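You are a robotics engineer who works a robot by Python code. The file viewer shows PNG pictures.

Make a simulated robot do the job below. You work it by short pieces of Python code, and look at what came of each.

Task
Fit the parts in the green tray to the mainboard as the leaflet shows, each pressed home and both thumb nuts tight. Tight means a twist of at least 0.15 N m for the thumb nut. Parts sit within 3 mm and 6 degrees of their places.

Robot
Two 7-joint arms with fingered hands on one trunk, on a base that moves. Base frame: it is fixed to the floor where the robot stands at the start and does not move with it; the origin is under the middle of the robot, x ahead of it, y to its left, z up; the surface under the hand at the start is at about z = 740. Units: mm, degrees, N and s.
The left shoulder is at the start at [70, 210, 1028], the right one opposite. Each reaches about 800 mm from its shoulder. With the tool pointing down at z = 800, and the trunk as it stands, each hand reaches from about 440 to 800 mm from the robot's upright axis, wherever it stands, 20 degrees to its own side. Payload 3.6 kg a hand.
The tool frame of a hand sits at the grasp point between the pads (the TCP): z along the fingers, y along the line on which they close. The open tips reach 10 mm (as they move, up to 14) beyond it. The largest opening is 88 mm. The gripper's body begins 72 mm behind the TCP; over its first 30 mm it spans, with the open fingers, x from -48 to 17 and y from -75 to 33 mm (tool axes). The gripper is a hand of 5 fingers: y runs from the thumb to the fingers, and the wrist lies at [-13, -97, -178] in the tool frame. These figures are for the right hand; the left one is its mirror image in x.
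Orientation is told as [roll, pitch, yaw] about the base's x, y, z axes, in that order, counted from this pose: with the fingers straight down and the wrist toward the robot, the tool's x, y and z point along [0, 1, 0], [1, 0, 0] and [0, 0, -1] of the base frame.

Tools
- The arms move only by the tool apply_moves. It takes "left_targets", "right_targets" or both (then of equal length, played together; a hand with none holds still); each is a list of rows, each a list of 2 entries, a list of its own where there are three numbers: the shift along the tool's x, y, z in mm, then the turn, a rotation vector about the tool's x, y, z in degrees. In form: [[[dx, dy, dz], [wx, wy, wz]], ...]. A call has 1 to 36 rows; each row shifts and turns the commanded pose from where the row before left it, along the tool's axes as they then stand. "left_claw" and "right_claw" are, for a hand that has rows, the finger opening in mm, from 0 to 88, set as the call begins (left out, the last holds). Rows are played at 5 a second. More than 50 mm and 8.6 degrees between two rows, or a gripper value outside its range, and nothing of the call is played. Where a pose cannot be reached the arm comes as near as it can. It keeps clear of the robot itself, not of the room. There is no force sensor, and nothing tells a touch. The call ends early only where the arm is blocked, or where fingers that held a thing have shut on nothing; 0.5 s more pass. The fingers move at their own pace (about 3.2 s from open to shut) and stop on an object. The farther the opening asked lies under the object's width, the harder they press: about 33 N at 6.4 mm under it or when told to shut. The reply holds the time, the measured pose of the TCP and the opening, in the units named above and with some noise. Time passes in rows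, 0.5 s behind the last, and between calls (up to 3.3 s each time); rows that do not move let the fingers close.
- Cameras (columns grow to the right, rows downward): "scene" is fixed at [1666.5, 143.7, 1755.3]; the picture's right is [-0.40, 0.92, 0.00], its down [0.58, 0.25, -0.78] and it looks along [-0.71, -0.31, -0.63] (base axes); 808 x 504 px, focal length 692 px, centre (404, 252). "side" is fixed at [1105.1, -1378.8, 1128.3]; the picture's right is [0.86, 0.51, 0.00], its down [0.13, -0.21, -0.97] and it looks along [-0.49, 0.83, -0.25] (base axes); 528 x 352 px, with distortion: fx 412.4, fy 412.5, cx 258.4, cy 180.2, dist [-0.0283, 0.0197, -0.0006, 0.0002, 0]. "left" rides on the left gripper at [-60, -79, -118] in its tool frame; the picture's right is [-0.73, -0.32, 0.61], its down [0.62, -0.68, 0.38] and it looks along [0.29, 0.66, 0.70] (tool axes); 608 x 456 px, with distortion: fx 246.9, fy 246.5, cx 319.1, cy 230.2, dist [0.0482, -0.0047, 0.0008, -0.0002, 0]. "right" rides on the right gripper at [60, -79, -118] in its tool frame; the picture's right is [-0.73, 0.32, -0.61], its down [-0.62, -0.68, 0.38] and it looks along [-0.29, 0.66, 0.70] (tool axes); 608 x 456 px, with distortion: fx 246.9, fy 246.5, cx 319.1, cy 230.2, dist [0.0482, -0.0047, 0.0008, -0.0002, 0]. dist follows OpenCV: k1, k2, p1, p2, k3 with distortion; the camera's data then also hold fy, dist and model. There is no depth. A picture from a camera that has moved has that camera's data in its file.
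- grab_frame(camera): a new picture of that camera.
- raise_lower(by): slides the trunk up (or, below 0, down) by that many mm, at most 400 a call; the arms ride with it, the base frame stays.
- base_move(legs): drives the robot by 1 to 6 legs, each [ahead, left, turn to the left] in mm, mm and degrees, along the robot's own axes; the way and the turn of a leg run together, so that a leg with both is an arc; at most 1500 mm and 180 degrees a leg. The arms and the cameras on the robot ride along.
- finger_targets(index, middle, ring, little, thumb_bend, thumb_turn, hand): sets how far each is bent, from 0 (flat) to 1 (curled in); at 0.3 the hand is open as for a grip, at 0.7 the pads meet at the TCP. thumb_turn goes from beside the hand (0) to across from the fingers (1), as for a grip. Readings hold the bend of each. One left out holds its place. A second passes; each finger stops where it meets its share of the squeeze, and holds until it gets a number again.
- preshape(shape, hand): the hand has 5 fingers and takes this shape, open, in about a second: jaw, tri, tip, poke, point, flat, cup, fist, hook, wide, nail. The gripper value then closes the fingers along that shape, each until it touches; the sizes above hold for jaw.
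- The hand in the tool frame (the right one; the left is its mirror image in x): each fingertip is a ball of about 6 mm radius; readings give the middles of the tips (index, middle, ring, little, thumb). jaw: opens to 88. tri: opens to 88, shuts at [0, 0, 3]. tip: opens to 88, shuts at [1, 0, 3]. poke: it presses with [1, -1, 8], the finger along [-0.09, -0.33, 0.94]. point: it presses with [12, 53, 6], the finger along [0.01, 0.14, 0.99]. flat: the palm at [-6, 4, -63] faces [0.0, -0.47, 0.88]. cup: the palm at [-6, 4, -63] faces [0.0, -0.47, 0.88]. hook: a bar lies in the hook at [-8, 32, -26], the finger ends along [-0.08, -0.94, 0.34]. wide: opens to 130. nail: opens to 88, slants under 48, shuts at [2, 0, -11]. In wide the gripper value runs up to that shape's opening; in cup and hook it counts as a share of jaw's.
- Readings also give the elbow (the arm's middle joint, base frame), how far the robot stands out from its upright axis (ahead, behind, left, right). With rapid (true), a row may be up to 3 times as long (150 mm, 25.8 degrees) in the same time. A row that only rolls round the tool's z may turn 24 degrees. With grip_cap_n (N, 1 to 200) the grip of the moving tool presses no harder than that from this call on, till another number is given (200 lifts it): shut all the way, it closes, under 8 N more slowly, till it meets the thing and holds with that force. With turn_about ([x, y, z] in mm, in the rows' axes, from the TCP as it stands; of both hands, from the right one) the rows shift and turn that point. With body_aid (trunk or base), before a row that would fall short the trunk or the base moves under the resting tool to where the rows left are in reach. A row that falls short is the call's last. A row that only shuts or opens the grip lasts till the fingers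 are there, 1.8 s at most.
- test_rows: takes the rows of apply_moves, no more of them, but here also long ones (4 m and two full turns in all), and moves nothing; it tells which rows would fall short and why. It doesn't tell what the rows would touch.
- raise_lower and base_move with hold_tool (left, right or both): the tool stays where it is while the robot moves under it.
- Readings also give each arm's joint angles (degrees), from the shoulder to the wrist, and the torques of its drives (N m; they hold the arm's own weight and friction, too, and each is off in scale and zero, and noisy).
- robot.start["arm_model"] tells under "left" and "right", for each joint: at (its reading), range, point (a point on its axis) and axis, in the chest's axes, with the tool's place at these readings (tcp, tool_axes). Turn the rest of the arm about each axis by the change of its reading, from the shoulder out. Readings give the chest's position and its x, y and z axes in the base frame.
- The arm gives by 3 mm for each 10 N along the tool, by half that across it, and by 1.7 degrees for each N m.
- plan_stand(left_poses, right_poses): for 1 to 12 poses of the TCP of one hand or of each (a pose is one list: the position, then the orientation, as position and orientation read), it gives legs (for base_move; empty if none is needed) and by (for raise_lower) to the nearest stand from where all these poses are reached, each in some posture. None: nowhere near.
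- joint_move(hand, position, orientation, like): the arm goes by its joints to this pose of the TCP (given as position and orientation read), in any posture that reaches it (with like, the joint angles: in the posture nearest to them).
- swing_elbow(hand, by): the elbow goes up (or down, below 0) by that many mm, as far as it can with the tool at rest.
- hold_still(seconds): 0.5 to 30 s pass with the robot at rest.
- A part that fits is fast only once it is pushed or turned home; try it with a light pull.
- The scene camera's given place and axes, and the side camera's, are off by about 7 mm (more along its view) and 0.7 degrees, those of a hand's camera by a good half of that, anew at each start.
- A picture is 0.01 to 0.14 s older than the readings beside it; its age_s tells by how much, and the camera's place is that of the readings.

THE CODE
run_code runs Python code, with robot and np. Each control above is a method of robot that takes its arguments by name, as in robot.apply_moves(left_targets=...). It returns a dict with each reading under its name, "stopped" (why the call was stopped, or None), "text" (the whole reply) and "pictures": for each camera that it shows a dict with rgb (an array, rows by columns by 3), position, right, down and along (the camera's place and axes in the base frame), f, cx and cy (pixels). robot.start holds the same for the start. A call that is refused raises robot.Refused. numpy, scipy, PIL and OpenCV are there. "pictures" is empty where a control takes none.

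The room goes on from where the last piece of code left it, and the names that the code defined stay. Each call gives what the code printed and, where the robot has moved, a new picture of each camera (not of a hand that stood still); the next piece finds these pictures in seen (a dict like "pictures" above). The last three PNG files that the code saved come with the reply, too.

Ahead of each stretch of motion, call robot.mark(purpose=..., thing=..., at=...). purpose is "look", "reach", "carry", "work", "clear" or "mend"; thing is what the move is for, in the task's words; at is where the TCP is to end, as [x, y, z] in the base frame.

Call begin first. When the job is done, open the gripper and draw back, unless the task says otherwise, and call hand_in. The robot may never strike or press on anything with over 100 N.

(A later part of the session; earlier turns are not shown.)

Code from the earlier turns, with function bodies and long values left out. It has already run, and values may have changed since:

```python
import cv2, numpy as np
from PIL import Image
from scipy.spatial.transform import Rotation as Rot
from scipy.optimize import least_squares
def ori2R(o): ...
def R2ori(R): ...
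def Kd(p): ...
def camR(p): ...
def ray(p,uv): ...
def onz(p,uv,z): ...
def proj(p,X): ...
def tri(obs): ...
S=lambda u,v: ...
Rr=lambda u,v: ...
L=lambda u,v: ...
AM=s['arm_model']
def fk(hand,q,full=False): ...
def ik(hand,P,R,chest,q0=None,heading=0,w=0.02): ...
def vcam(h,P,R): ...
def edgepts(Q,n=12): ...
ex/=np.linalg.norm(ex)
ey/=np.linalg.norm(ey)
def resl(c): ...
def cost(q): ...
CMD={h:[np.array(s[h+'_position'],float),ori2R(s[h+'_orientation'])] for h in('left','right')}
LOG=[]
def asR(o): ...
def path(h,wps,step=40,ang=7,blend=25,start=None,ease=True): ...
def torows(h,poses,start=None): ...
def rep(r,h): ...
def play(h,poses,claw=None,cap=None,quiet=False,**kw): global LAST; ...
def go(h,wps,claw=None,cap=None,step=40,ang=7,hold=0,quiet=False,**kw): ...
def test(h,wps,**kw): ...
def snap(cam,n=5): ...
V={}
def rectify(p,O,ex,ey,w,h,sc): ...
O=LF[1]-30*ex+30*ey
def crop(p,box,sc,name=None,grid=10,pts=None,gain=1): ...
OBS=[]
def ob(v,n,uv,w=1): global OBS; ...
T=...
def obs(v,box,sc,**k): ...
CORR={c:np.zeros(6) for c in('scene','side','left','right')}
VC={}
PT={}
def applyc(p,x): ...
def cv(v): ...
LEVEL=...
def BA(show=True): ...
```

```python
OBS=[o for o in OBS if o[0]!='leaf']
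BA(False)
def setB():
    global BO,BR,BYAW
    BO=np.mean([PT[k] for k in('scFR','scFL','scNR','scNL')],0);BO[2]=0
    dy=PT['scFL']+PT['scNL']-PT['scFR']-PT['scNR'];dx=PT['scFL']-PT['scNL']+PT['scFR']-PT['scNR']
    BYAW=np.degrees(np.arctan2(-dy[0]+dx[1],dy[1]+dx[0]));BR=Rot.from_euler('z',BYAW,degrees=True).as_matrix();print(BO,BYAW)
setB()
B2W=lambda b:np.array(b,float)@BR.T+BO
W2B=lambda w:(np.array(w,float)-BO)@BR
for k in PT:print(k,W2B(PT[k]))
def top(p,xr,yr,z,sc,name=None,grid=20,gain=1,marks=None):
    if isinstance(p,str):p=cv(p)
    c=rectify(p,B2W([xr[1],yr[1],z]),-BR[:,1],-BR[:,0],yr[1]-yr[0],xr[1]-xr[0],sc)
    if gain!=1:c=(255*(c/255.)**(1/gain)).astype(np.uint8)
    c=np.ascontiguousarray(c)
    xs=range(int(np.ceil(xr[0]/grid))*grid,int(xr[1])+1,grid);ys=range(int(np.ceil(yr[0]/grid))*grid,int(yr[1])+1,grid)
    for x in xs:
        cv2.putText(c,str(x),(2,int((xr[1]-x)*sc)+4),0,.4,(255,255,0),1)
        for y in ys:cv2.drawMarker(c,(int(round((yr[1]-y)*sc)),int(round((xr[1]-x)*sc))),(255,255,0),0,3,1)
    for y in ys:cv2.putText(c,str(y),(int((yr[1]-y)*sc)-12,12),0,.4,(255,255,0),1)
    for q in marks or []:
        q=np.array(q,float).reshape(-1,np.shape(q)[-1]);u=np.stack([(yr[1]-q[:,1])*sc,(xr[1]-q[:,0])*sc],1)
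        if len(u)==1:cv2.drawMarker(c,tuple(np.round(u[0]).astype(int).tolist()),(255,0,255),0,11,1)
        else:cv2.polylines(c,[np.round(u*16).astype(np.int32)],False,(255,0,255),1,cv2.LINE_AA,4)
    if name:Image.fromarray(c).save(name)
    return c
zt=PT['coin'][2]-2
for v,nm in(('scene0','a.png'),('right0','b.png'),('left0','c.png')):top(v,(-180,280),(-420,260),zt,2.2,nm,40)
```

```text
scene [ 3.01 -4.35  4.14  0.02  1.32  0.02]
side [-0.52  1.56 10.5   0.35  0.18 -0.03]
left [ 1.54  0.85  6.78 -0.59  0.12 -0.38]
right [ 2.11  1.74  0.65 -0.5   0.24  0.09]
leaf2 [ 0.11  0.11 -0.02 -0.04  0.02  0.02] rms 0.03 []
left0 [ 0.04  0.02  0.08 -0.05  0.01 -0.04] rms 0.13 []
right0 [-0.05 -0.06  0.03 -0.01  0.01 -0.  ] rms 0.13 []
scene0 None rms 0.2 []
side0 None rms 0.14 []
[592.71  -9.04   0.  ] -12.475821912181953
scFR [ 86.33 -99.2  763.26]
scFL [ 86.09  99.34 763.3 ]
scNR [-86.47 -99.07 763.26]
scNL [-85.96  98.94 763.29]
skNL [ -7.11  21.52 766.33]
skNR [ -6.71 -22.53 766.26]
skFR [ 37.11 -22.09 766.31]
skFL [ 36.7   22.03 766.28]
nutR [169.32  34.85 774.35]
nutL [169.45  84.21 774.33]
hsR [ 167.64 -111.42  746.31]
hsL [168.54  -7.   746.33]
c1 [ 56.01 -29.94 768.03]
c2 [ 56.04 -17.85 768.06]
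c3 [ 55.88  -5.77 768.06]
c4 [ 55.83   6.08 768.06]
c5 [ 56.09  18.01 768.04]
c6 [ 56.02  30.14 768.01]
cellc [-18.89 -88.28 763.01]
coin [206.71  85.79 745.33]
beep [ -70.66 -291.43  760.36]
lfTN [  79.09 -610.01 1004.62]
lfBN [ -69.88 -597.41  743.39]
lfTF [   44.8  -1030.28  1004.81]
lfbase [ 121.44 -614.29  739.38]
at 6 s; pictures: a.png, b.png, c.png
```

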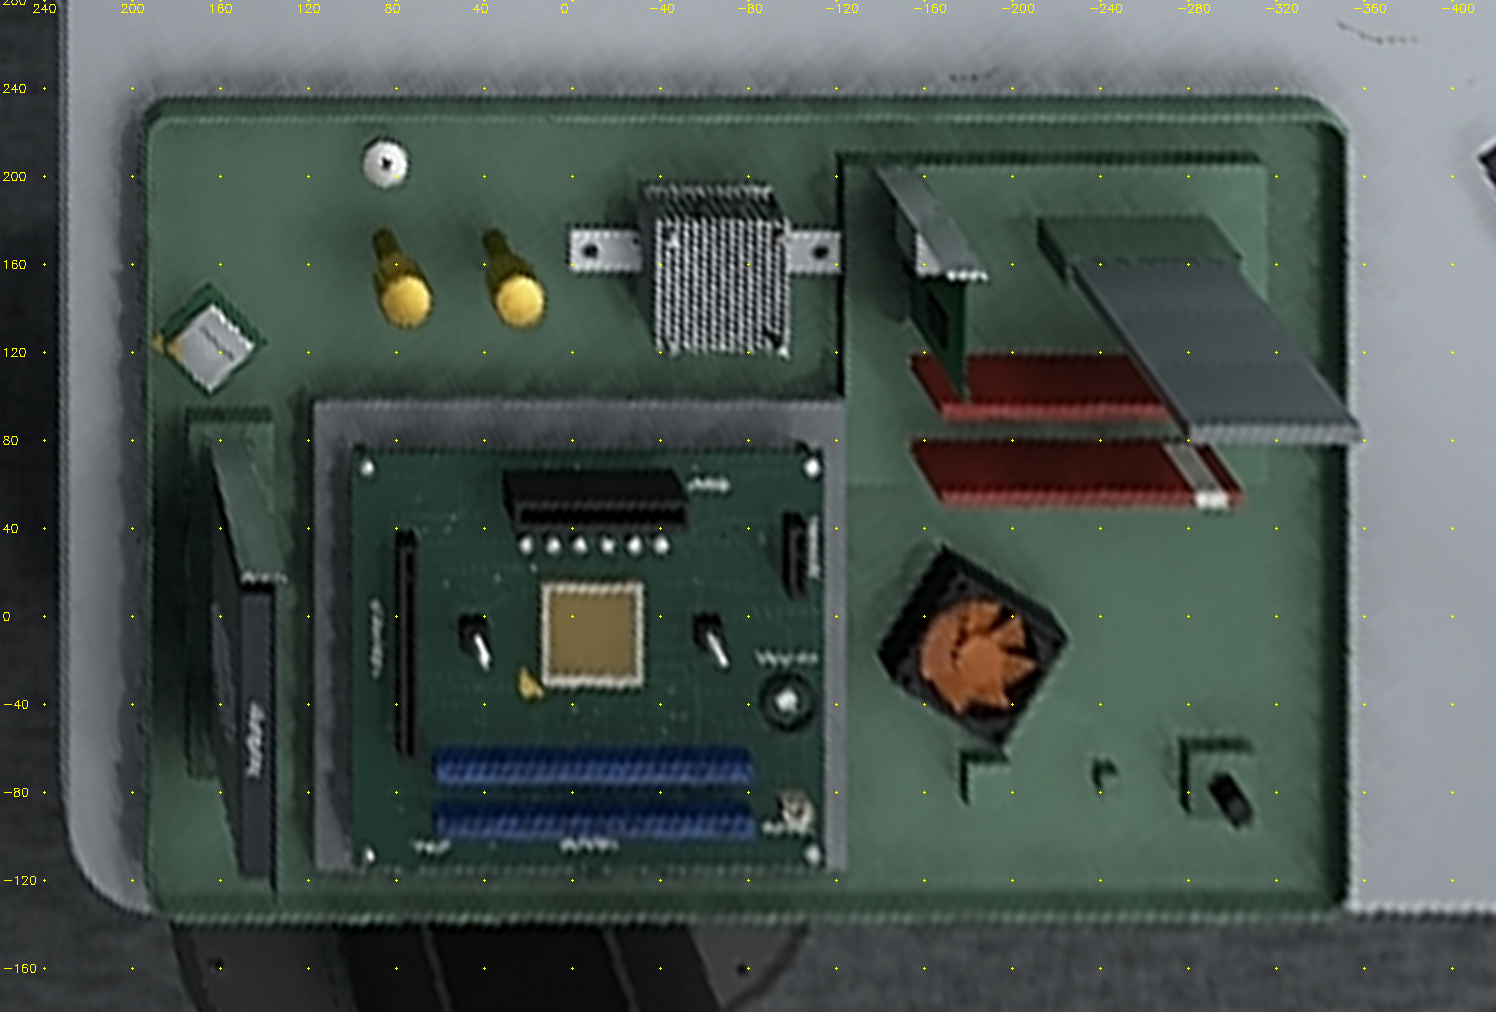

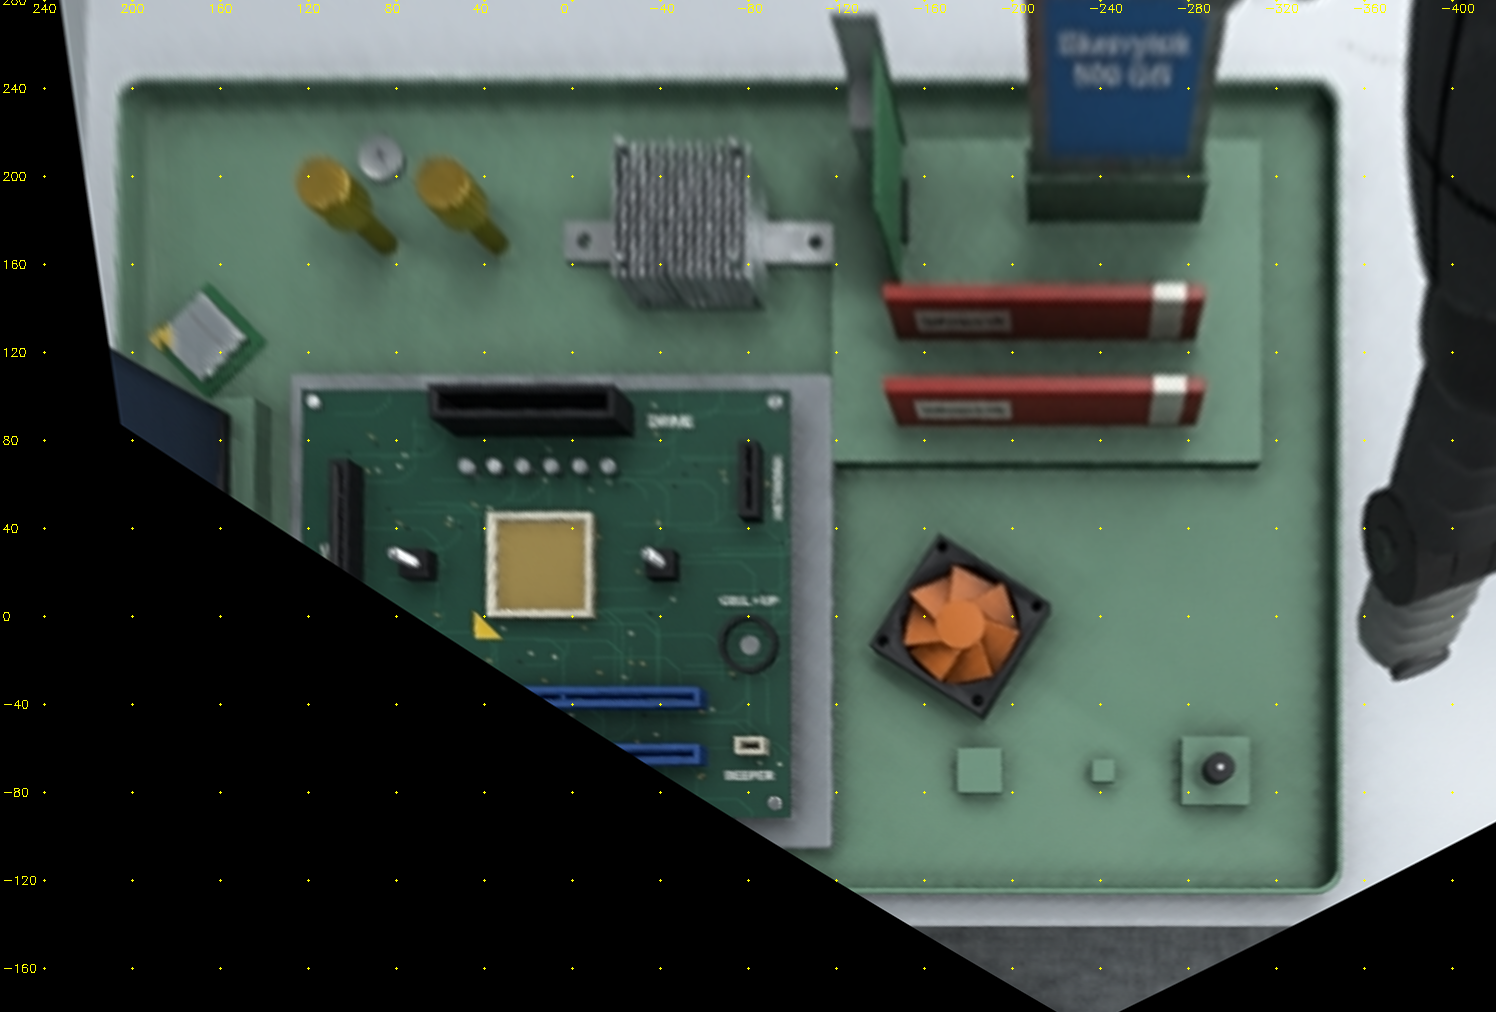

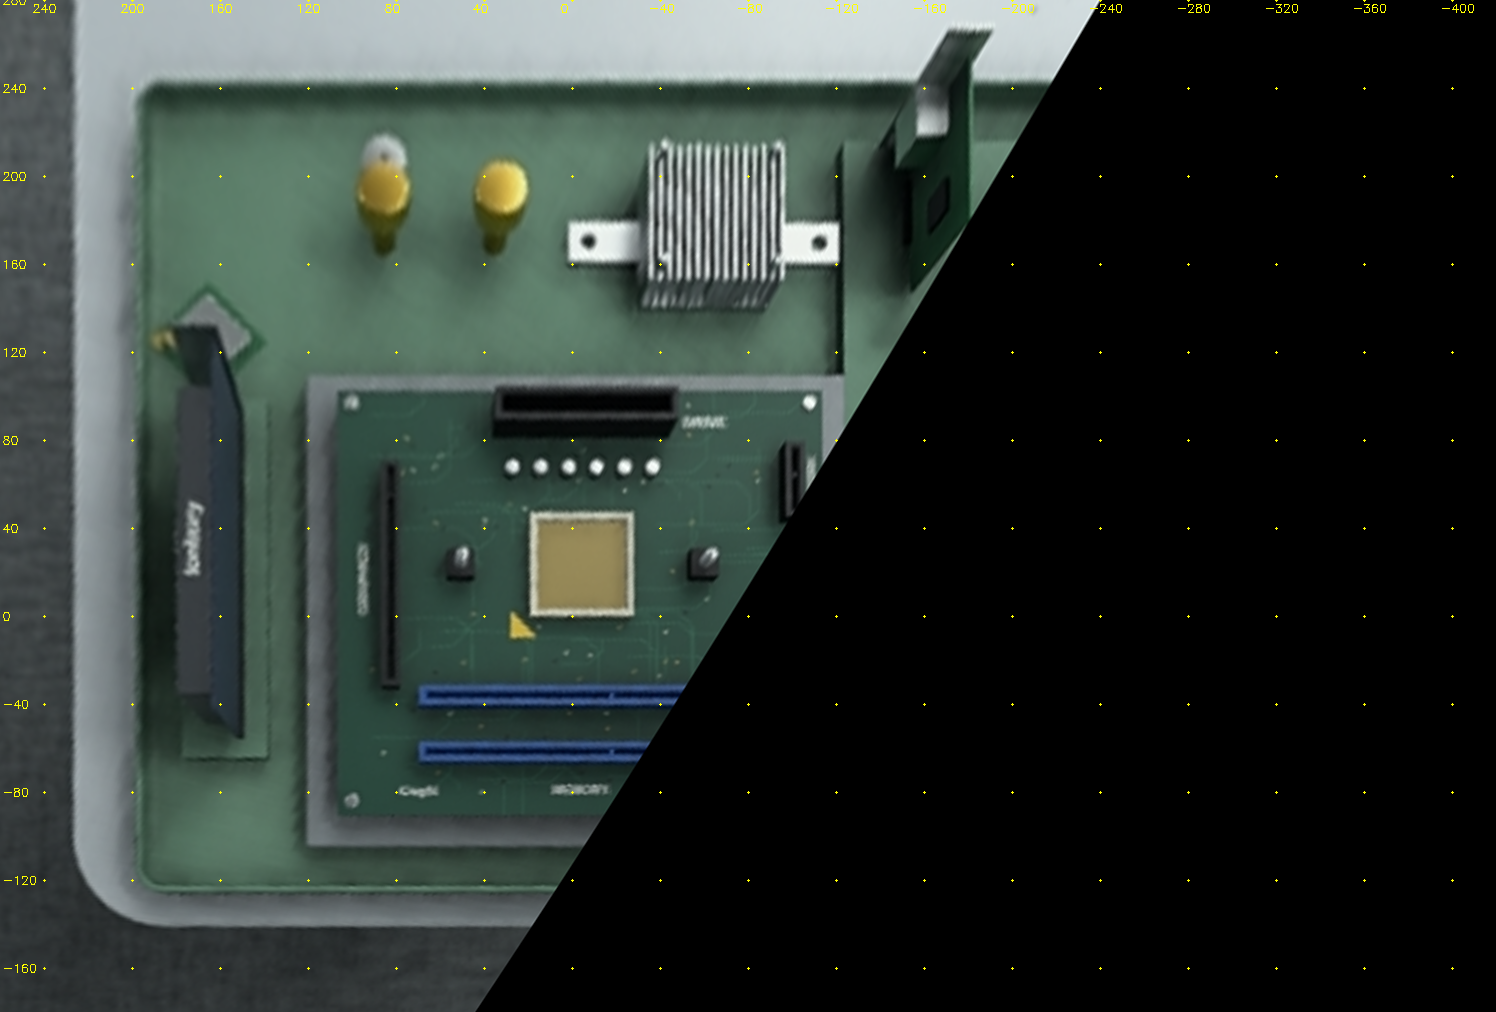

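```python
import time
def rodr(a,t):
    K=np.array([[0,-a[2],a[1]],[a[2],0,-a[0]],[-a[1],a[0],0]]);return np.eye(3)+np.sin(t)*K+(1-np.cos(t))*K@K
for h in AM:
    AM[h]['_a']=[np.array(a)/np.linalg.norm(a) for a in AM[h]['axis']];AM[h]['_p']=np.array(AM[h]['point'])
def fk(hand,q,full=False):
    m=AM[hand];R=np.eye(3);t=np.zeros(3);pts=[];axs=[]
    for i in range(7):
        a=m['_a'][i];p=m['_p'][i];pts.append(R@p+t);axs.append(R@a)
        Ri=rodr(a,np.radians(q[i]-m['at'][i]));t=t+R@(p-Ri@p);R=R@Ri
    P=R@np.array(m['tcp'])+t;T=R@np.array(m['tool_axes']).T
    return (P,T,np.array(pts),np.array(axs)) if full else (P,T)
def jac(hand,q):
    P,T,pts,axs=fk(hand,q,True);return P,T,np.vstack([np.cross(axs,P-pts).T,axs.T])
def ik2(hand,P,R,chest,heading,q0,marg=4):
    rg=np.array(AM[hand]['range']);lo,hi=rg[:,0]+marg,rg[:,1]-marg;lo[3]=18
    C=rodr([0,0,1],np.radians(heading));Pc=C.T@(P-chest);Rc=C.T@R;q=np.clip(q0,lo,hi)
    for it in range(40):
        p,T,J=jac(hand,q);e=np.r_[Pc-p,200*Rot.from_matrix(Rc@T.T).as_rotvec()]
        if np.linalg.norm(e)<.5:return q,True
        J[3:]*=200;e*=min(1,80/np.linalg.norm(e))
        for _ in range(3):
            dq=np.degrees(J.T@np.linalg.solve(J@J.T+50*np.eye(6),e));b=((q<=lo)&(dq<0))|((q>=hi)&(dq>0))
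            if not b.any():break
            J[:,b]=0
        q=np.clip(q+dq,lo,hi)
    return q,False
def yawrange(h,b,chest,heading):
    P=B2W(b);y0=-30 if h=='left' else 30
    q0,ok=ik2(h,P,ori2R([0,0,BYAW+y0]),chest,heading,np.array([80,30,-60,80,60,-50,40.]))
    if not ok:return None
    o=[]
    for sg in(-1,1):
        q=q0;y=y0
        while abs(y)<200:
            q,ok=ik2(h,P,ori2R([0,0,BYAW+y+sg*15]),chest,heading,q)
            if not ok:break
            y+=sg*15
        o.append(y)
    return o
TG=[('left','cpu',[125,165,745]),('left','coin',[207,86,740]),('left','cell',[-19,-88,765]),('left','studL',[15,52,795]),('left','studR',[15,-52,795]),('left','gpuhi',[20,155,880]),('right','beep',[-70,-291,760]),('right','beepS',[-63,-88,775]),('right','hs',[168,-59,755]),('right','studR',[15,-52,795]),('right','drvhi',[185,-247,900]),('right','drvS',[76,0,900]),('right','ram',[-68,0,790])]
t0=time.time()
for bx,by,hd in[(0,0,0),(80,0,0),(100,40,-12.5),(140,30,-12.5)]:
    for z in(1028,1130):
        print(bx,by,hd,z,[(nme,yawrange(h,b,np.array([bx,by,z]),hd)) for h,nme,b in TG])
print(time.time()-t0)
```

```text
0 0 0 1028 [('cpu', None), ('coin', None), ('cell', [-105, 45]), ('studL', [-90, 75]), ('studR', [-90, 45]), ('gpuhi', [-75, 75]), ('beep', [-30, 150]), ('beepS', [-60, 150]), ('hs', [0, 30]), ('studR', [-45, 120]), ('drvhi', [-45, 45]), ('drvS', [-30, 90]), ('ram', [-45, 135])]
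0 0 0 1130 [('cpu', None), ('coin', None), ('cell', [-90, 45]), ('studL', [-75, 75]), ('studR', [-75, 45]), ('gpuhi', [-75, 75]), ('beep', [-75, 165]), ('beepS', [-75, 150]), ('hs', None), ('studR', [-60, 120]), ('drvhi', [-45, 45]), ('drvS', [-30, 90]), ('ram', [-60, 150])]
80 0 0 1028 [('cpu', [-60, 75]), ('coin', None), ('cell', [-135, 45]), ('studL', [-105, 75]), ('studR', [-120, 60]), ('gpuhi', [-90, 75]), ('beep', [30, 165]), ('beepS', [-75, 180]), ('hs', [-45, 90]), ('studR', [-60, 150]), ('drvhi', [-45, 75]), ('drvS', [-45, 120]), ('ram', [-60, 165])]
80 0 0 1130 [('cpu', [-45, 60]), ('coin', None), ('cell', [-135, 45]), ('studL', [-120, 75]), ('studR', [-120, 60]), ('gpuhi', [-105, 90]), ('beep', [-15, 210]), ('beepS', [-45, 210]), ('hs', [-45, 75]), ('studR', [-60, 150]), ('drvhi', [-60, 90]), ('drvS', [-45, 120]), ('ram', [-60, 180])]
100 40 -12.5 1028 [('cpu', [-90, 75]), ('coin', [-45, 60]), ('cell', [-150, 60]), ('studL', [-135, 75]), ('studR', [-135, 75]), ('gpuhi', [-105, 60]), ('beep', [-30, 150]), ('beepS', [-90, 165]), ('hs', [-45, 75]), ('studR', [-60, 135]), ('drvhi', [-60, 60]), ('drvS', [-45, 105]), ('ram', [-45, 165])]
100 40 -12.5 1130 [('cpu', [-75, 90]), ('coin', [-30, 30]), ('cell', [-150, 60]), ('studL', [-150, 90]), ('studR', [-135, 75]), ('gpuhi', [-120, 75]), ('beep', [-45, 210]), ('beepS', [-60, 180]), ('hs', [-30, 45]), ('studR', [-75, 135]), ('drvhi', [-60, 60]), ('drvS', [-45, 105]), ('ram', [-45, 165])]
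140 30 -12.5 1028 [('cpu', [-105, 75]), ('coin', [-75, 60]), ('cell', [-165, 60]), ('studL', [-150, 90]), ('studR', [-150, 75]), ('gpuhi', [-120, 60]), ('beep', [30, 165]), ('beepS', [-75, 210]), ('hs', [-60, 90]), ('studR', [-75, 150]), ('drvhi', [-60, 75]), ('drvS', [-45, 120]), ('ram', [-45, 180])]
140 30 -12.5 1130 [('cpu', [-105, 90]), ('coin', [-60, 60]), ('cell', [-180, 60]), ('studL', [-165, 75]), ('studR', [-165, 75]), ('gpuhi', [-135, 60]), ('beep', [-15, 210]), ('beepS', [-45, 210]), ('hs', [-45, 75]), ('studR', [-75, 165]), ('drvhi', [-75, 90]), ('drvS', [-45, 120]), ('ram', [-30, 195])]
4.269564151763916
at 6 s; pictures: none, as the robot has not moved
```

```python
c=cv('scene0')
print('cabinet floor corner',onz(c,(654,421),0),'top corner',tri([(c,(706,262)),(cv('side0'),(265,175))]))
print('cab other top',tri([(c,(747,184)),(cv('side0'),(208.5,164))]))
print('base rim',onz(c,(634,300),150),onz(c,(634,300),250),onz(c,(634,300),100))
print('table corner',B2W([-140,225,740]))
th=np.linspace(0,2*np.pi,60)
pts=[proj(c,np.c_[bx+267*np.cos(th),by+267*np.sin(th),0*th+z]) for bx,by,z in[(0,0,200),(115,30,200)]]
crop(c,(450,150,808,504),3,'a.png',20,pts,gain=1.6)
```

```text
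cabinet floor corner [116.   376.82   0.  ] top corner (array([130.44, 352.28, 653.29]), [array([ 0.2, -1.5]), array([0.4, 0.6])])
cab other top (array([-285.18,  439.29,  652.46]), [array([-0. ,  0.2]), array([-0.1, -0.1])])
base rim [-245.85  232.85  150.  ] [-127.2   227.33  250.  ] [-305.18  235.62  100.  ]
table corner [504.62 240.89 740.  ]
at 6 s; pictures: a.png
```

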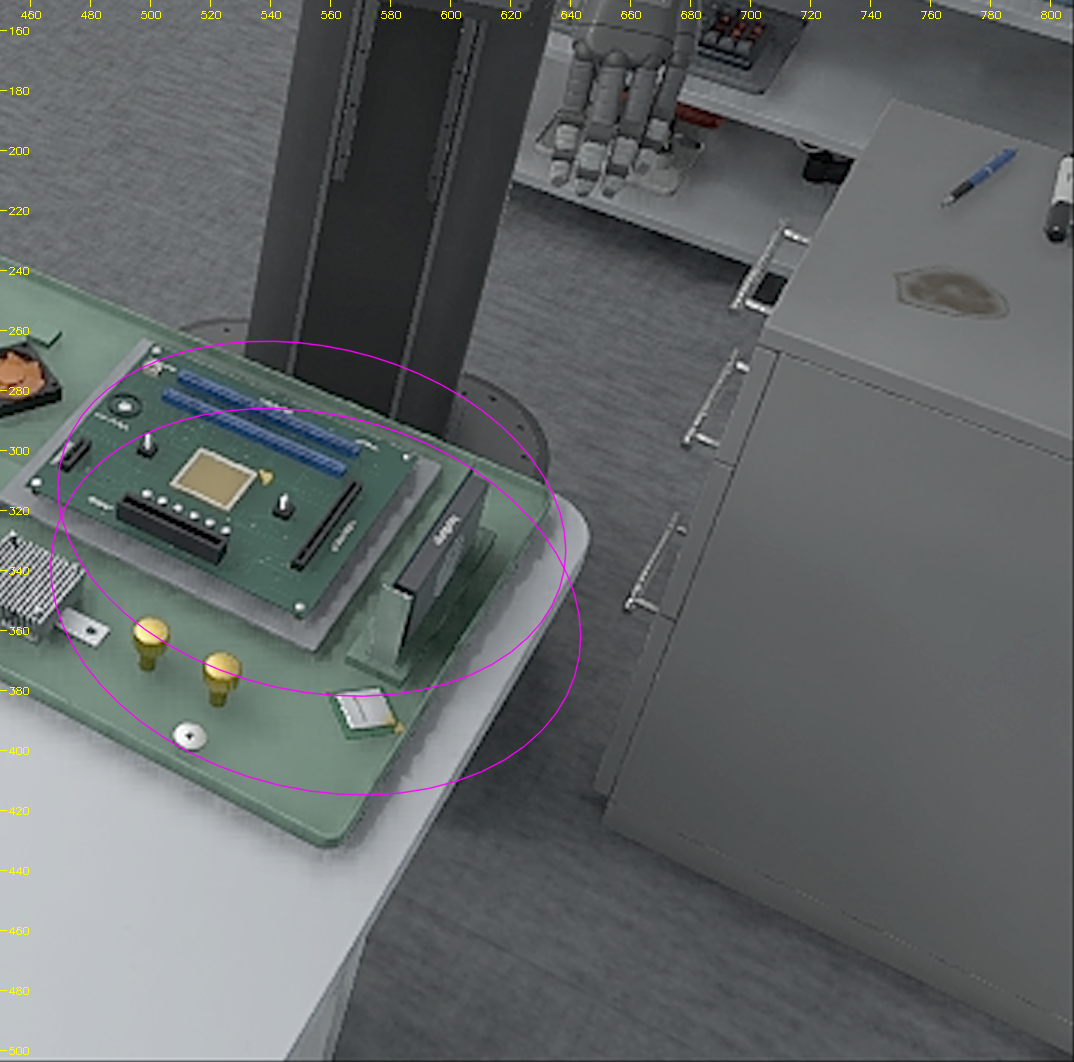

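```python
robot.mark(purpose='reach',thing='processor',at=[685,42,1122])
r=robot.base_move(legs=[[118,18,-12.5]]);print(r['text'])
r=robot.raise_lower(by=60);print(r['text']);LAST=r
```

```text
t: 7.6
left_position: [686.9, 34.9, 1061.8]
left_orientation: [0.0, 0.3, -12.7]
left_finger_gap: 87.6
left_shape: jaw
left_bend: [0.3, 0.3, 0.3, 0.3, 0.3, 0.97]
left_fingertips: [[-4.7, 49.4, 1.9], [8.8, 49.9, 2.4], [22.7, 49.7, 0.6], [36.2, 47.8, -16.7], [0.2, -48.9, 1.1]]
left_joint angles: [125.9, 41.6, -98.6, 97.9, 87.9, -80.9, 56.6]
left_joint torques: [12.19, -1.27, 6.39, -2.58, -0.46, 0.25, 0.05]
left_elbow: [474.2, 327.3, 1170.0]
right_position: [268.8, -786.6, 1019.4]
right_orientation: [-37.9, 1.9, -0.6]
right_finger_gap: 87.6
right_shape: jaw
right_bend: [0.3, 0.3, 0.3, 0.3, 0.3, 0.97]
right_fingertips: [[5.6, 49.0, 2.3], [-9.1, 49.3, 3.1], [-23.0, 50.2, 0.1], [-36.3, 48.6, -15.6], [0.0, -49.7, 0.9]]
right_joint angles: [99.3, 107.8, -67.3, 81.4, 82.4, -71.1, -55.2]
right_joint torques: [0.87, -1.52, 5.59, 2.1, 0.22, 0.56, 0.08]
right_elbow: [8.3, -493.1, 1027.4]
trunk travel left (down, up): [-564.0, 376.0]
robot x, y, heading: [119.8, 5.0, -12.6]
stands out: [612.0, 267.0, 460.0, 761.0]
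chest position: [121.8, 1.7, 1026.9]
chest axes: [[0.9754, -0.2205, -0.0026], [0.2205, 0.9754, 0.0013], [0.0023, -0.0018, 1.0]]
t: 8.8
left_position: [686.4, 35.1, 1122.5]
left_orientation: [0.1, 0.2, -12.7]
left_finger_gap: 87.6
left_shape: jaw
left_bend: [0.3, 0.3, 0.3, 0.3, 0.3, 0.97]
left_fingertips: [[-4.7, 49.4, 1.9], [8.8, 49.9, 2.4], [22.7, 49.7, 0.6], [36.2, 47.8, -16.7], [0.2, -48.9, 1.1]]
left_joint angles: [125.6, 41.6, -98.4, 98.1, 87.7, -80.9, 56.8]
left_joint torques: [11.26, -1.38, 6.43, -3.08, -0.44, 0.28, -0.02]
left_elbow: [473.0, 326.2, 1229.6]
right_position: [267.3, -786.2, 1081.0]
right_orientation: [-37.9, 1.9, -0.6]
right_finger_gap: 87.6
right_shape: jaw
right_bend: [0.3, 0.3, 0.3, 0.3, 0.3, 0.97]
right_fingertips: [[5.6, 49.0, 2.3], [-9.1, 49.3, 3.1], [-23.0, 50.2, 0.1], [-36.3, 48.6, -15.6], [0.0, -49.7, 0.9]]
right_joint angles: [99.5, 107.9, -67.6, 81.5, 82.4, -70.9, -55.1]
right_joint torques: [1.36, -2.97, 5.4, 1.56, 0.1, 0.56, 0.08]
right_elbow: [7.9, -491.3, 1087.9]
trunk travel left (down, up): [-624.0, 316.0]
robot x, y, heading: [119.8, 5.1, -12.6]
stands out: [611.0, 267.0, 460.0, 761.0]
chest position: [119.9, 2.6, 1088.0]
chest axes: [[0.9754, -0.2205, -0.0015], [0.2205, 0.9754, 0.0012], [0.0012, -0.0015, 1.0]]
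at 9 s; pictures: scene, right, left, side
```

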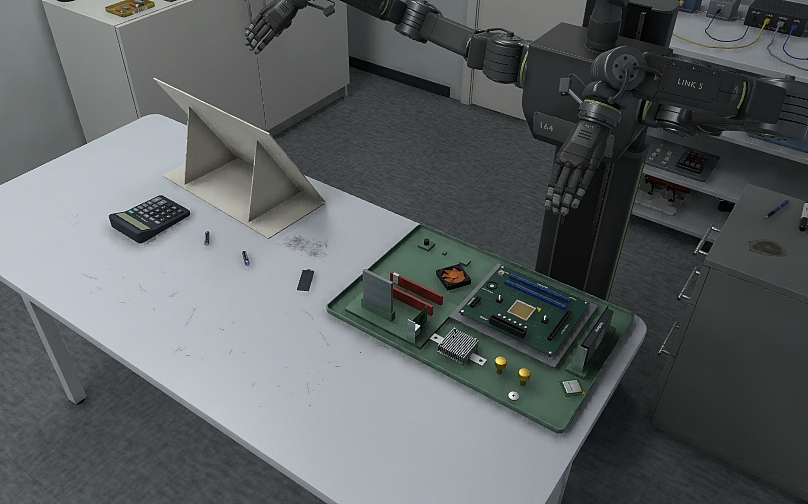

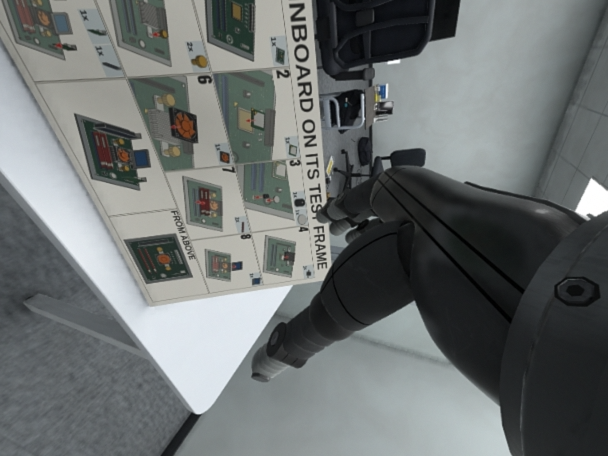

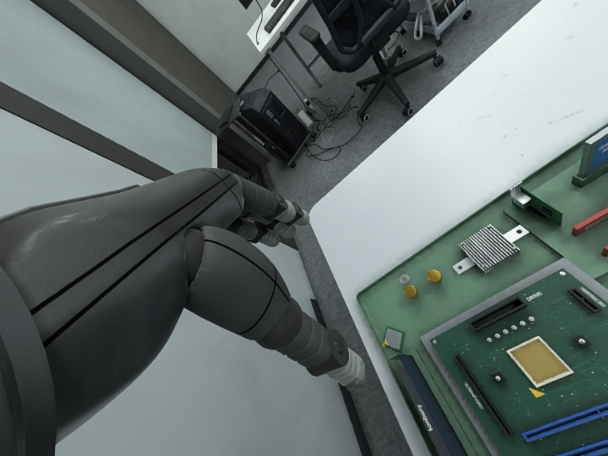

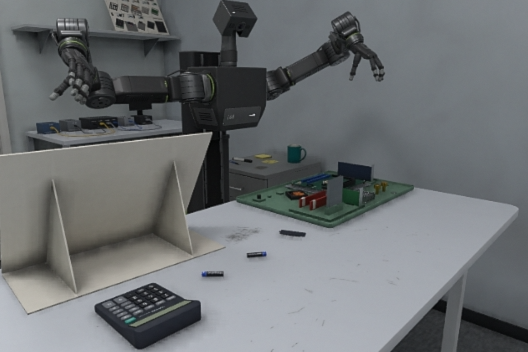

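```python
for h in CMD:CMD[h]=[np.array(r[h+'_position'],float),ori2R(r[h+'_orientation'])]
V['left1']=snap('left',5)
def patch(p,X,half,sc):
    return rectify(p,X+half*BR[:,0]+half*BR[:,1],-BR[:,1],-BR[:,0],2*half+1/sc,2*half+1/sc,sc).astype(np.float32)
def match(v,name,ref,half=6,srch=5,sc=4,X=None):
    uvr=[o[2] for o in OBS if o[0]==ref and o[1]==name][0]
    X=onz(cv(ref),uvr,PT[name][2]);p=cv(v);uv=proj(p,X)
    H,Wd=p['rgb'].shape[:2]
    if not(6<uv[0]<Wd-7 and 6<uv[1]<H-7):return None
    a=cv2.GaussianBlur(patch(cv(ref),X,half,sc),(0,0),1.5);b=cv2.GaussianBlur(patch(p,X,half+srch,sc),(0,0),1.5)
    m=cv2.matchTemplate(b,a,cv2.TM_CCOEFF_NORMED);j,i=np.unravel_index(m.argmax(),m.shape)
    if not(0<i<m.shape[1]-1 and 0<j<m.shape[0]-1):return None
    di=.5*(m[j,i-1]-m[j,i+1])/(m[j,i-1]-2*m[j,i]+m[j,i+1]);dj=.5*(m[j-1,i]-m[j+1,i])/(m[j-1,i]-2*m[j,i]+m[j+1,i])
    d=np.array([-(j+dj)/sc+srch,-(i+di)/sc+srch,0])
    return proj(p,X+BR@d),m[j,i],d[:2]
for k in list(PT):
    if any(o[0]=='left0' and o[1]==k for o in OBS):
        m=match('left1',k,'left0',half=12 if 'nut' in k else 6);print(k,m)
        if m and m[1]>.85 and 'nut' not in k:ob('left1',k,m[0])
BA(False)
a=crop(V['left1'],(370,315,440,385),10);b=crop(V['left0'],(370,200,440,270),10,gain=1.5);c=crop(V['scene0'],(550,335,620,405),10,gain=1.3)
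Image.fromarray(np.hstack([a,b])).save('a.png');Image.fromarray(c).save('b.png')
```

```text
scFR (array([561.96, 272.99]), np.float32(0.98344326), array([-0.25, -0.8 ]))
scFL (array([434.31, 341.54]), np.float32(0.9430516), array([0.23, 0.48]))
scNL None
skNL (array([536.74, 386.96]), np.float32(0.9467581), array([-0.6 , -0.07]))
skNR (array([573.48, 371.48]), np.float32(0.98809433), array([-0.98,  0.05]))
skFR (array([538.56, 335.11]), np.float32(0.99216384), array([-0.67, -0.02]))
skFL (array([505.99, 350.59]), np.float32(0.97033256), array([-0.55,  0.16]))
nutR (array([434.6 , 275.26]), np.float32(0.87501806), array([ 0.68, -1.27]))
nutL (array([410.39, 290.23]), np.float32(0.7649172), array([ 0.85, -0.8 ]))
hsR (array([518.99, 231.04]), np.float32(0.9899946), array([ 0.19, -0.84]))
hsL (array([459.58, 266.89]), np.float32(0.99279034), array([ 0.37, -0.38]))
c1 (array([531.08, 318.37]), np.float32(0.9750427), array([-0.39, -0.58]))
c2 (array([522.1 , 322.71]), np.float32(0.9844359), array([-0.33, -0.42]))
c3 (array([513.68, 327.1 ]), np.float32(0.9818737), array([-0.3 , -0.45]))
c4 (array([505.21, 331.14]), np.float32(0.97605306), array([-0.28, -0.05]))
c5 (array([497.05, 335.24]), np.float32(0.9835764), array([-0.48, -0.04]))
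c6 (array([488.91, 339.58]), np.float32(0.9864666), array([-0.4 ,  0.08]))
scene [ 2.12 -4.39  3.92  0.02  1.34  0.08]
side [-0.59  0.95  9.76  0.34  0.21 -0.01]
left [ 2.16  2.58  8.34 -0.35  0.08 -0.53]
right [ 2.19  1.13  0.3  -0.54  0.32  0.12]
leaf2 [ 0.11  0.13 -0.01 -0.05  0.02  0.02] rms 0.03 []
left0 [-0.06 -0.04 -0.18 -0.    0.04 -0.05] rms 0.11 []
left1 [ 0.12  0.11  0.28 -0.03 -0.03  0.  ] rms 0.1 []
right0 [-0.05 -0.1   0.01  0.    0.02 -0.  ] rms 0.16 []
scene0 None rms 0.2 []
side0 None rms 0.15 []
at 9 s; pictures: a.png, b.png
```

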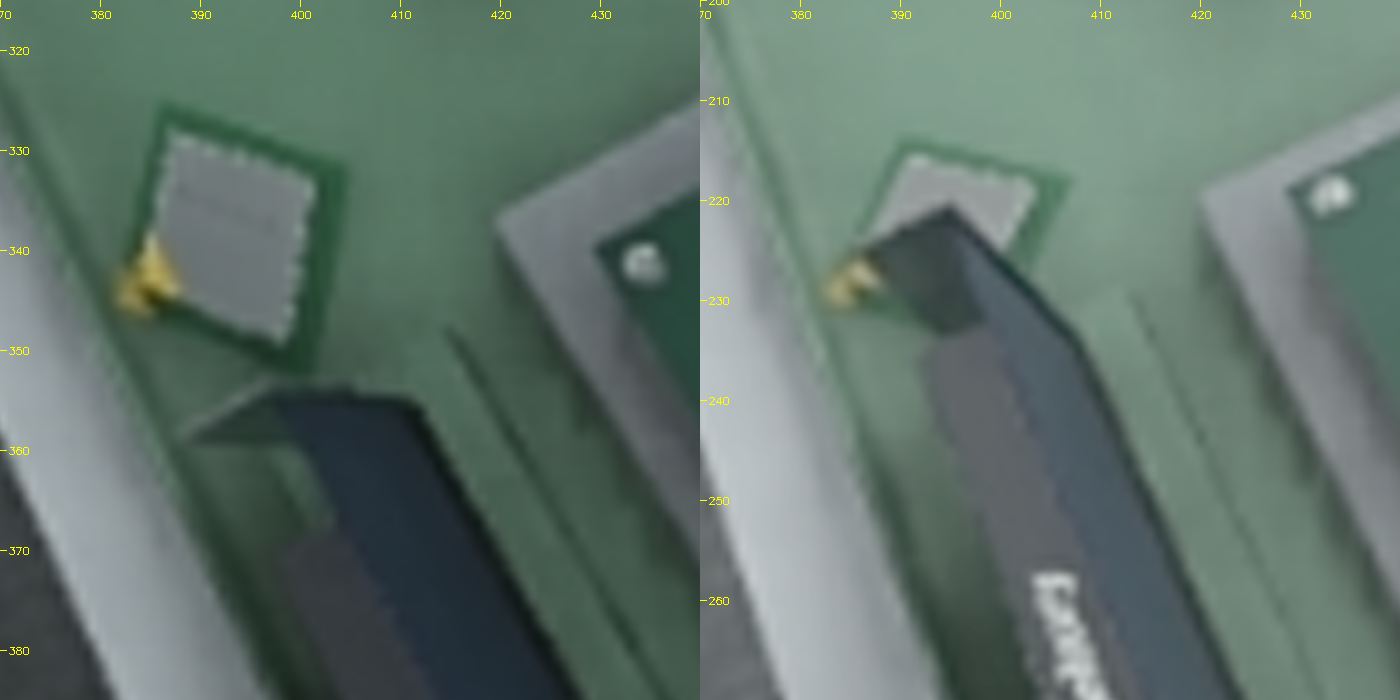

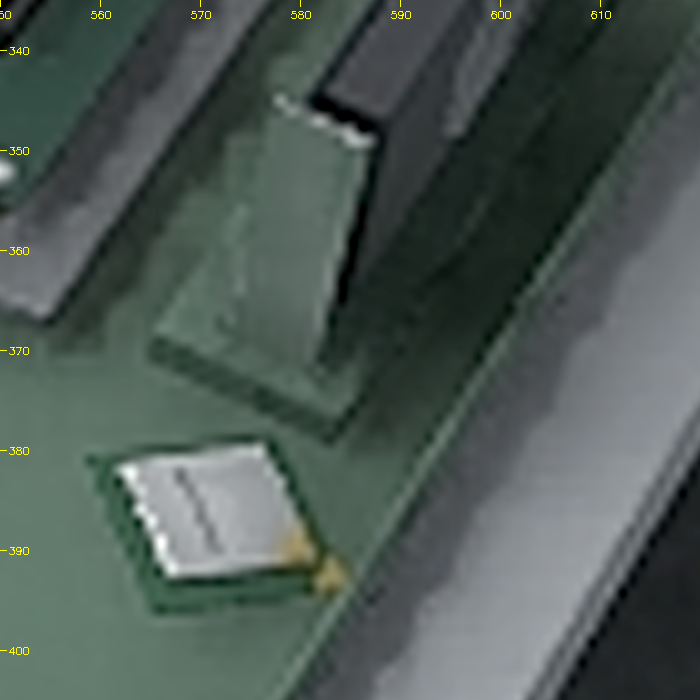

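```python
setB()
def T3(**k):
    X,e=tri([(cv(v),np.array(uv,float)) for v,uv in k.items()]);return W2B(X),np.abs(e).max()
print('bracket L',T3(left1=(387.6,358.7),left0=(385.8,224.8),scene0=(587,349.2)))
print('bracket R',T3(left1=(397.2,352.9),left0=(395,220),scene0=(577.6,344.7)))
print('cpu F',T3(left1=(386.3,325),left0=(390.3,213.6),scene0=(565.5,396)))
print('cpu R',T3(left1=(404.8,331.6),left0=(407.3,217.5),scene0=(558.4,380.5)))
print('ihs F',T3(left1=(387.3,328),left0=(390.6,215.1),scene0=(566.7,392.8)))
print('ihs R',T3(left1=(401.9,333.1),left0=(403.7,218.2),scene0=(561.5,381.4)))
print('ihs N',T3(left1=(398.6,349.6),scene0=(576.3,379.2)))
print('cooler top far',T3(left1=(398,370),left0=(391.8,235.2)),T3(left1=(403.2,366.6),left0=(398.4,232.2)))
print(W2B(PT['coin']),W2B(PT['skFL']))
a=crop(V['scene0'],(610,50,730,230),5,gain=1.7);b=crop(V['scene0'],(380,20,500,200),5,gain=1.7)
Image.fromarray(np.hstack([a,b])).save('a.png')
crop(V['side0'],(220,25,370,135),9,'b.png',gain=1.5)
```

```text
[593.62  -9.2    0.  ] -12.532688870938411
bracket L (array([ 87.08, 165.65, 814.7 ]), np.float64(0.7))
bracket R (array([ 87.15, 147.5 , 815.23]), np.float64(0.4))
cpu F (array([151.19, 164.91, 744.18]), np.float64(0.1))
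cpu R (array([124.82, 138.63, 744.49]), np.float64(0.4))
ihs F (array([145.22, 164.67, 747.29]), np.float64(0.2))
ihs R (array([125.14, 144.65, 746.57]), np.float64(0.2))
ihs N (array([104.66, 165.36, 747.25]), np.float64(0.0))
cooler top far (array([ 70.22, 163.86, 802.88]), np.float64(0.3)) (array([ 70.53, 152.91, 802.64]), np.float64(0.3))
[206.72  85.77 745.82] [ 36.69  22.1  766.65]
at 9 s; pictures: a.png, b.png
```

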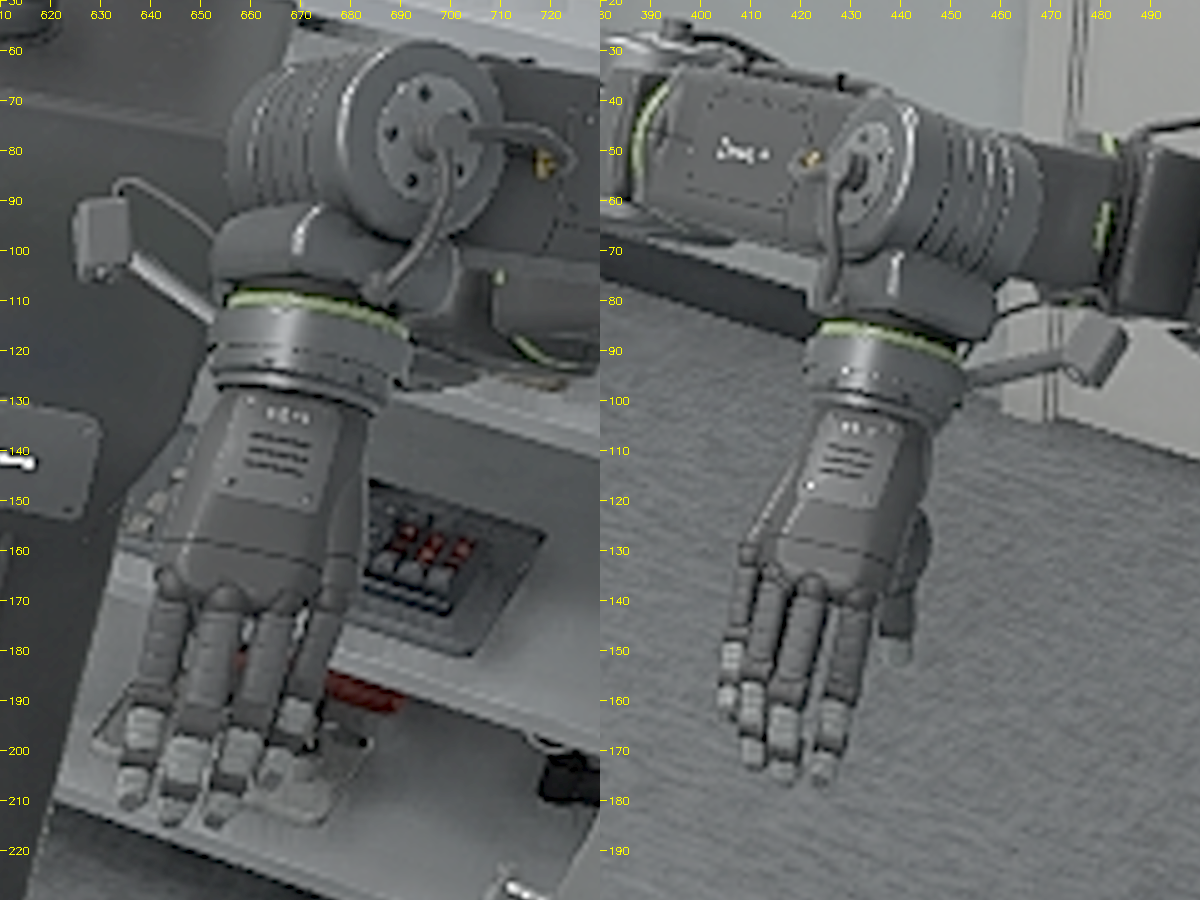

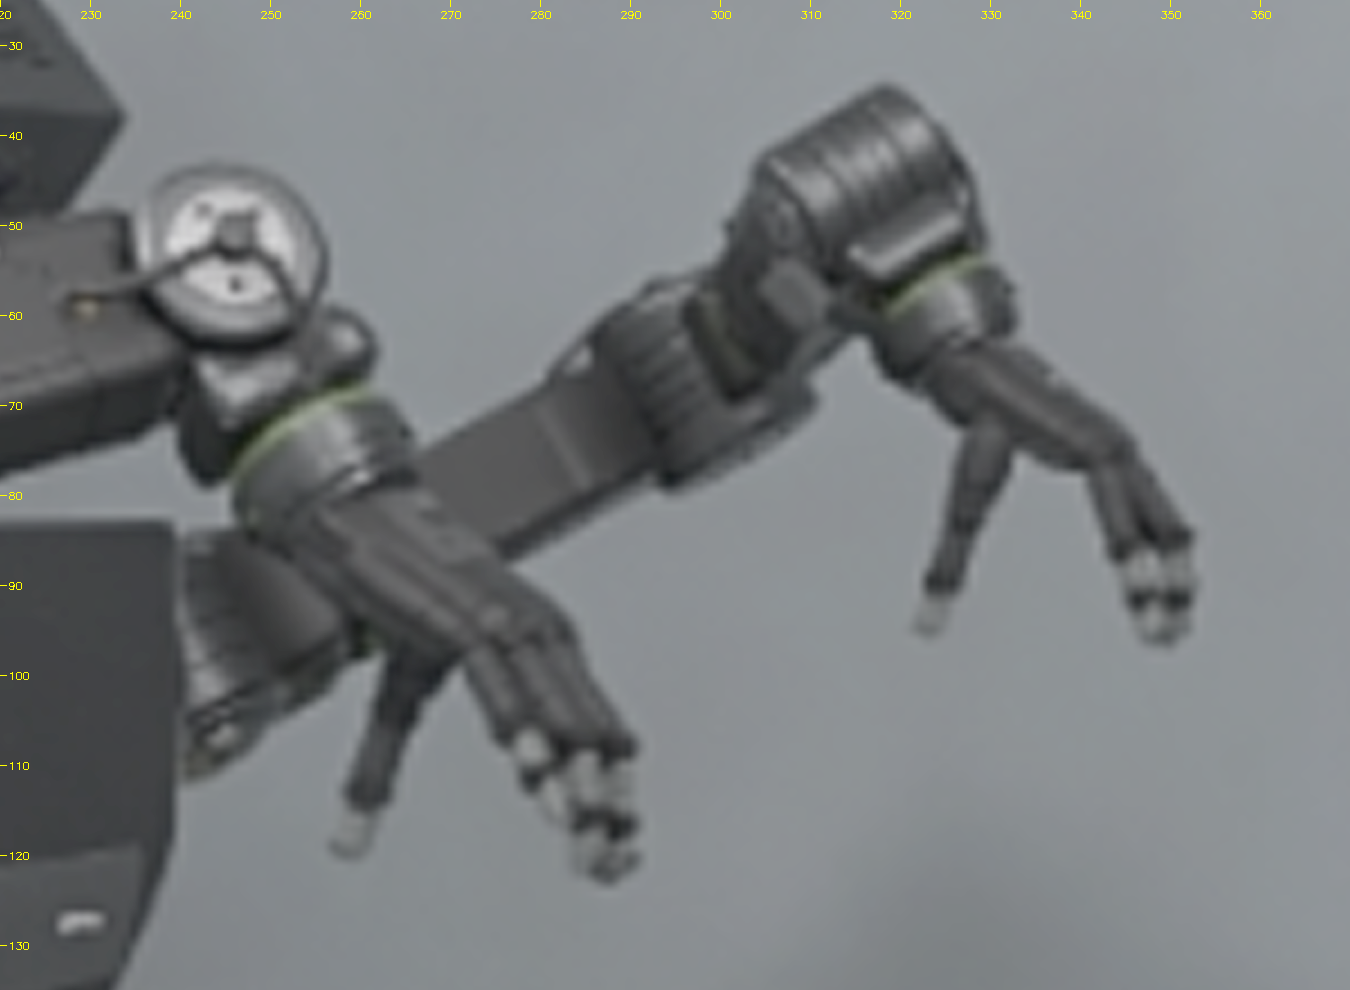

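```python
def BP(x,y,z,yaw=0,roll=0,pitch=0):
    return (B2W([x,y,z]),ori2R([roll,pitch,BYAW+yaw]))
def pad(a,b):
    n=max(len(a),len(b));return a+[a[-1]]*(n-len(a)),b+[b[-1]]*(n-len(b))
def play2(pl_,pr_,lclaw=None,rclaw=None,**kw):
    global LAST
    pl_,pr_=pad(pl_,pr_);a=dict(left_targets=torows('left',pl_),right_targets=torows('right',pr_))
    if lclaw is not None:a['left_claw']=lclaw
    if rclaw is not None:a['right_claw']=rclaw
    r=robot.apply_moves(**a,**kw);LAST=r
    for h,ps in(('left',pl_),('right',pr_)):
        CMD[h]=[ps[-1][0].copy(),ps[-1][1].copy()];LOG.append((h,r,list(CMD[h])));rep(r,h)
    if r['stopped']:print(r['text'])
    return r
def rep(r,h):
    o=np.array(r[h+'_orientation'])-[0,0,BYAW]
    print(h,'t',r['t'],'stop',r['stopped'],'B',W2B(r[h+'_position']),'ori',o,'gap',r[h+'_finger_gap'],'| cmd',W2B(CMD[h][0]),R2ori(CMD[h][1])-[0,0,BYAW])
    print('   q',r[h+'_joint angles'],'tau',r[h+'_joint torques'],'chest',r['chest position'],'\n   tips',r[h+'_fingertips'])
WL=[BP(125,165,880,-45)]
WR=[([400,-560,1020],[-15,-5,5]),BP(-70,-291,850,30)]
test('left',WL);test('right',WR)
```

```text
8 every row is in reach
left fingertips at the last pose, as now bent (base frame): [[773.0, 81.0, 879.0], [785.0, 87.0, 878.0], [797.0, 95.0, 881.0], [807.0, 104.0, 897.0], [724.0, 167.0, 880.0]]
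17 every row is in reach
right fingertips at the last pose, as now bent (base frame): [[507.0, -260.0, 846.0], [512.0, -273.0, 845.0], [517.0, -287.0, 848.0], [519.0, -300.0, 864.0], [414.0, -295.0, 847.0]]
at 9 s; pictures: scene, side
```

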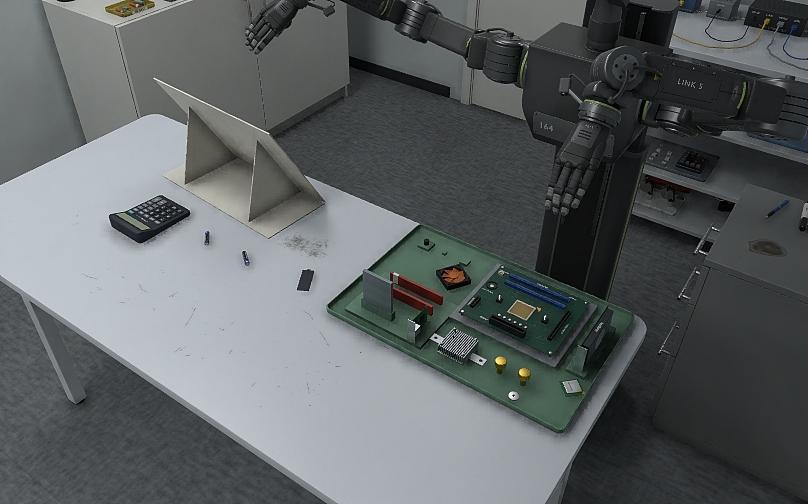

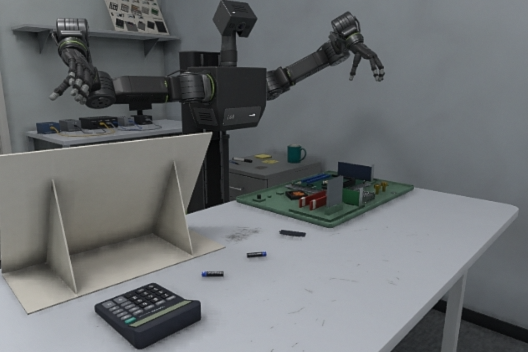

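```python
robot.mark(purpose='reach',thing='processor',at=WL[-1][0].tolist())
r=robot.preshape(shape='nail',hand='left');print(r['left_fingertips'],r['left_bend'],r['left_finger_gap'])
r=play2(path('left',WL,step=20),path('right',WR,step=42,ang=7.5),lclaw=38)
V['left2']=snap('left');V['right2']=snap('right');V['scene2']=snap('scene');V['side2']=snap('side')
crop(V['left2'],(0,0,608,456),2.4,'a.png',20);crop(V['right2'],(0,0,608,456),2.4,'b.png',20)
```

```text
[[-0.1, 48.0, 2.6], [7.2, -3.0, -35.7], [21.1, -7.5, -41.4], [31.1, -8.5, -47.8], [0.2, -48.9, 1.1]] [0.31, 0.9, 0.92, 0.92, 0.33, 0.97] 86.1
left t 14.2 stop None B [126.76 165.14 881.8 ] ori [ -0.1   -0.1  -44.87] gap 38.2 | cmd [125. 165. 880.] [  0.   0. -45.]
   q [95.5, 56.7, -102.9, 86.5, 106.5, -46.5, -21.3] tau [12.28, -0.42, 7.04, -0.9, 0.04, 0.51, 0.04] chest [122.2, 4.4, 1087.4] 
   tips [[-1.5, 26.0, -10.3], [7.5, -2.8, -38.7], [21.1, -6.4, -47.1], [30.5, -6.7, -51.3], [-1.0, -26.4, -10.6]]
right t 14.2 stop None B [ -69.   -292.95  850.4 ] ori [ 0.    0.1  30.13] gap 87.6 | cmd [ -70. -291.  850.] [ 0.  0. 30.]
   q [78.9, 77.9, -92.4, 140.0, 54.4, -53.5, 41.8] tau [6.31, 1.84, 4.74, 1.7, -0.07, 0.49, 0.06] chest [122.2, 4.4, 1087.4] 
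   tips [[5.6, 49.0, 2.3], [-9.1, 49.3, 3.1], [-23.0, 50.2, 0.1], [-36.3, 48.6, -15.6], [0.0, -49.7, 0.9]]
at 14 s; pictures: scene, right, left, side, a.png, b.png
```

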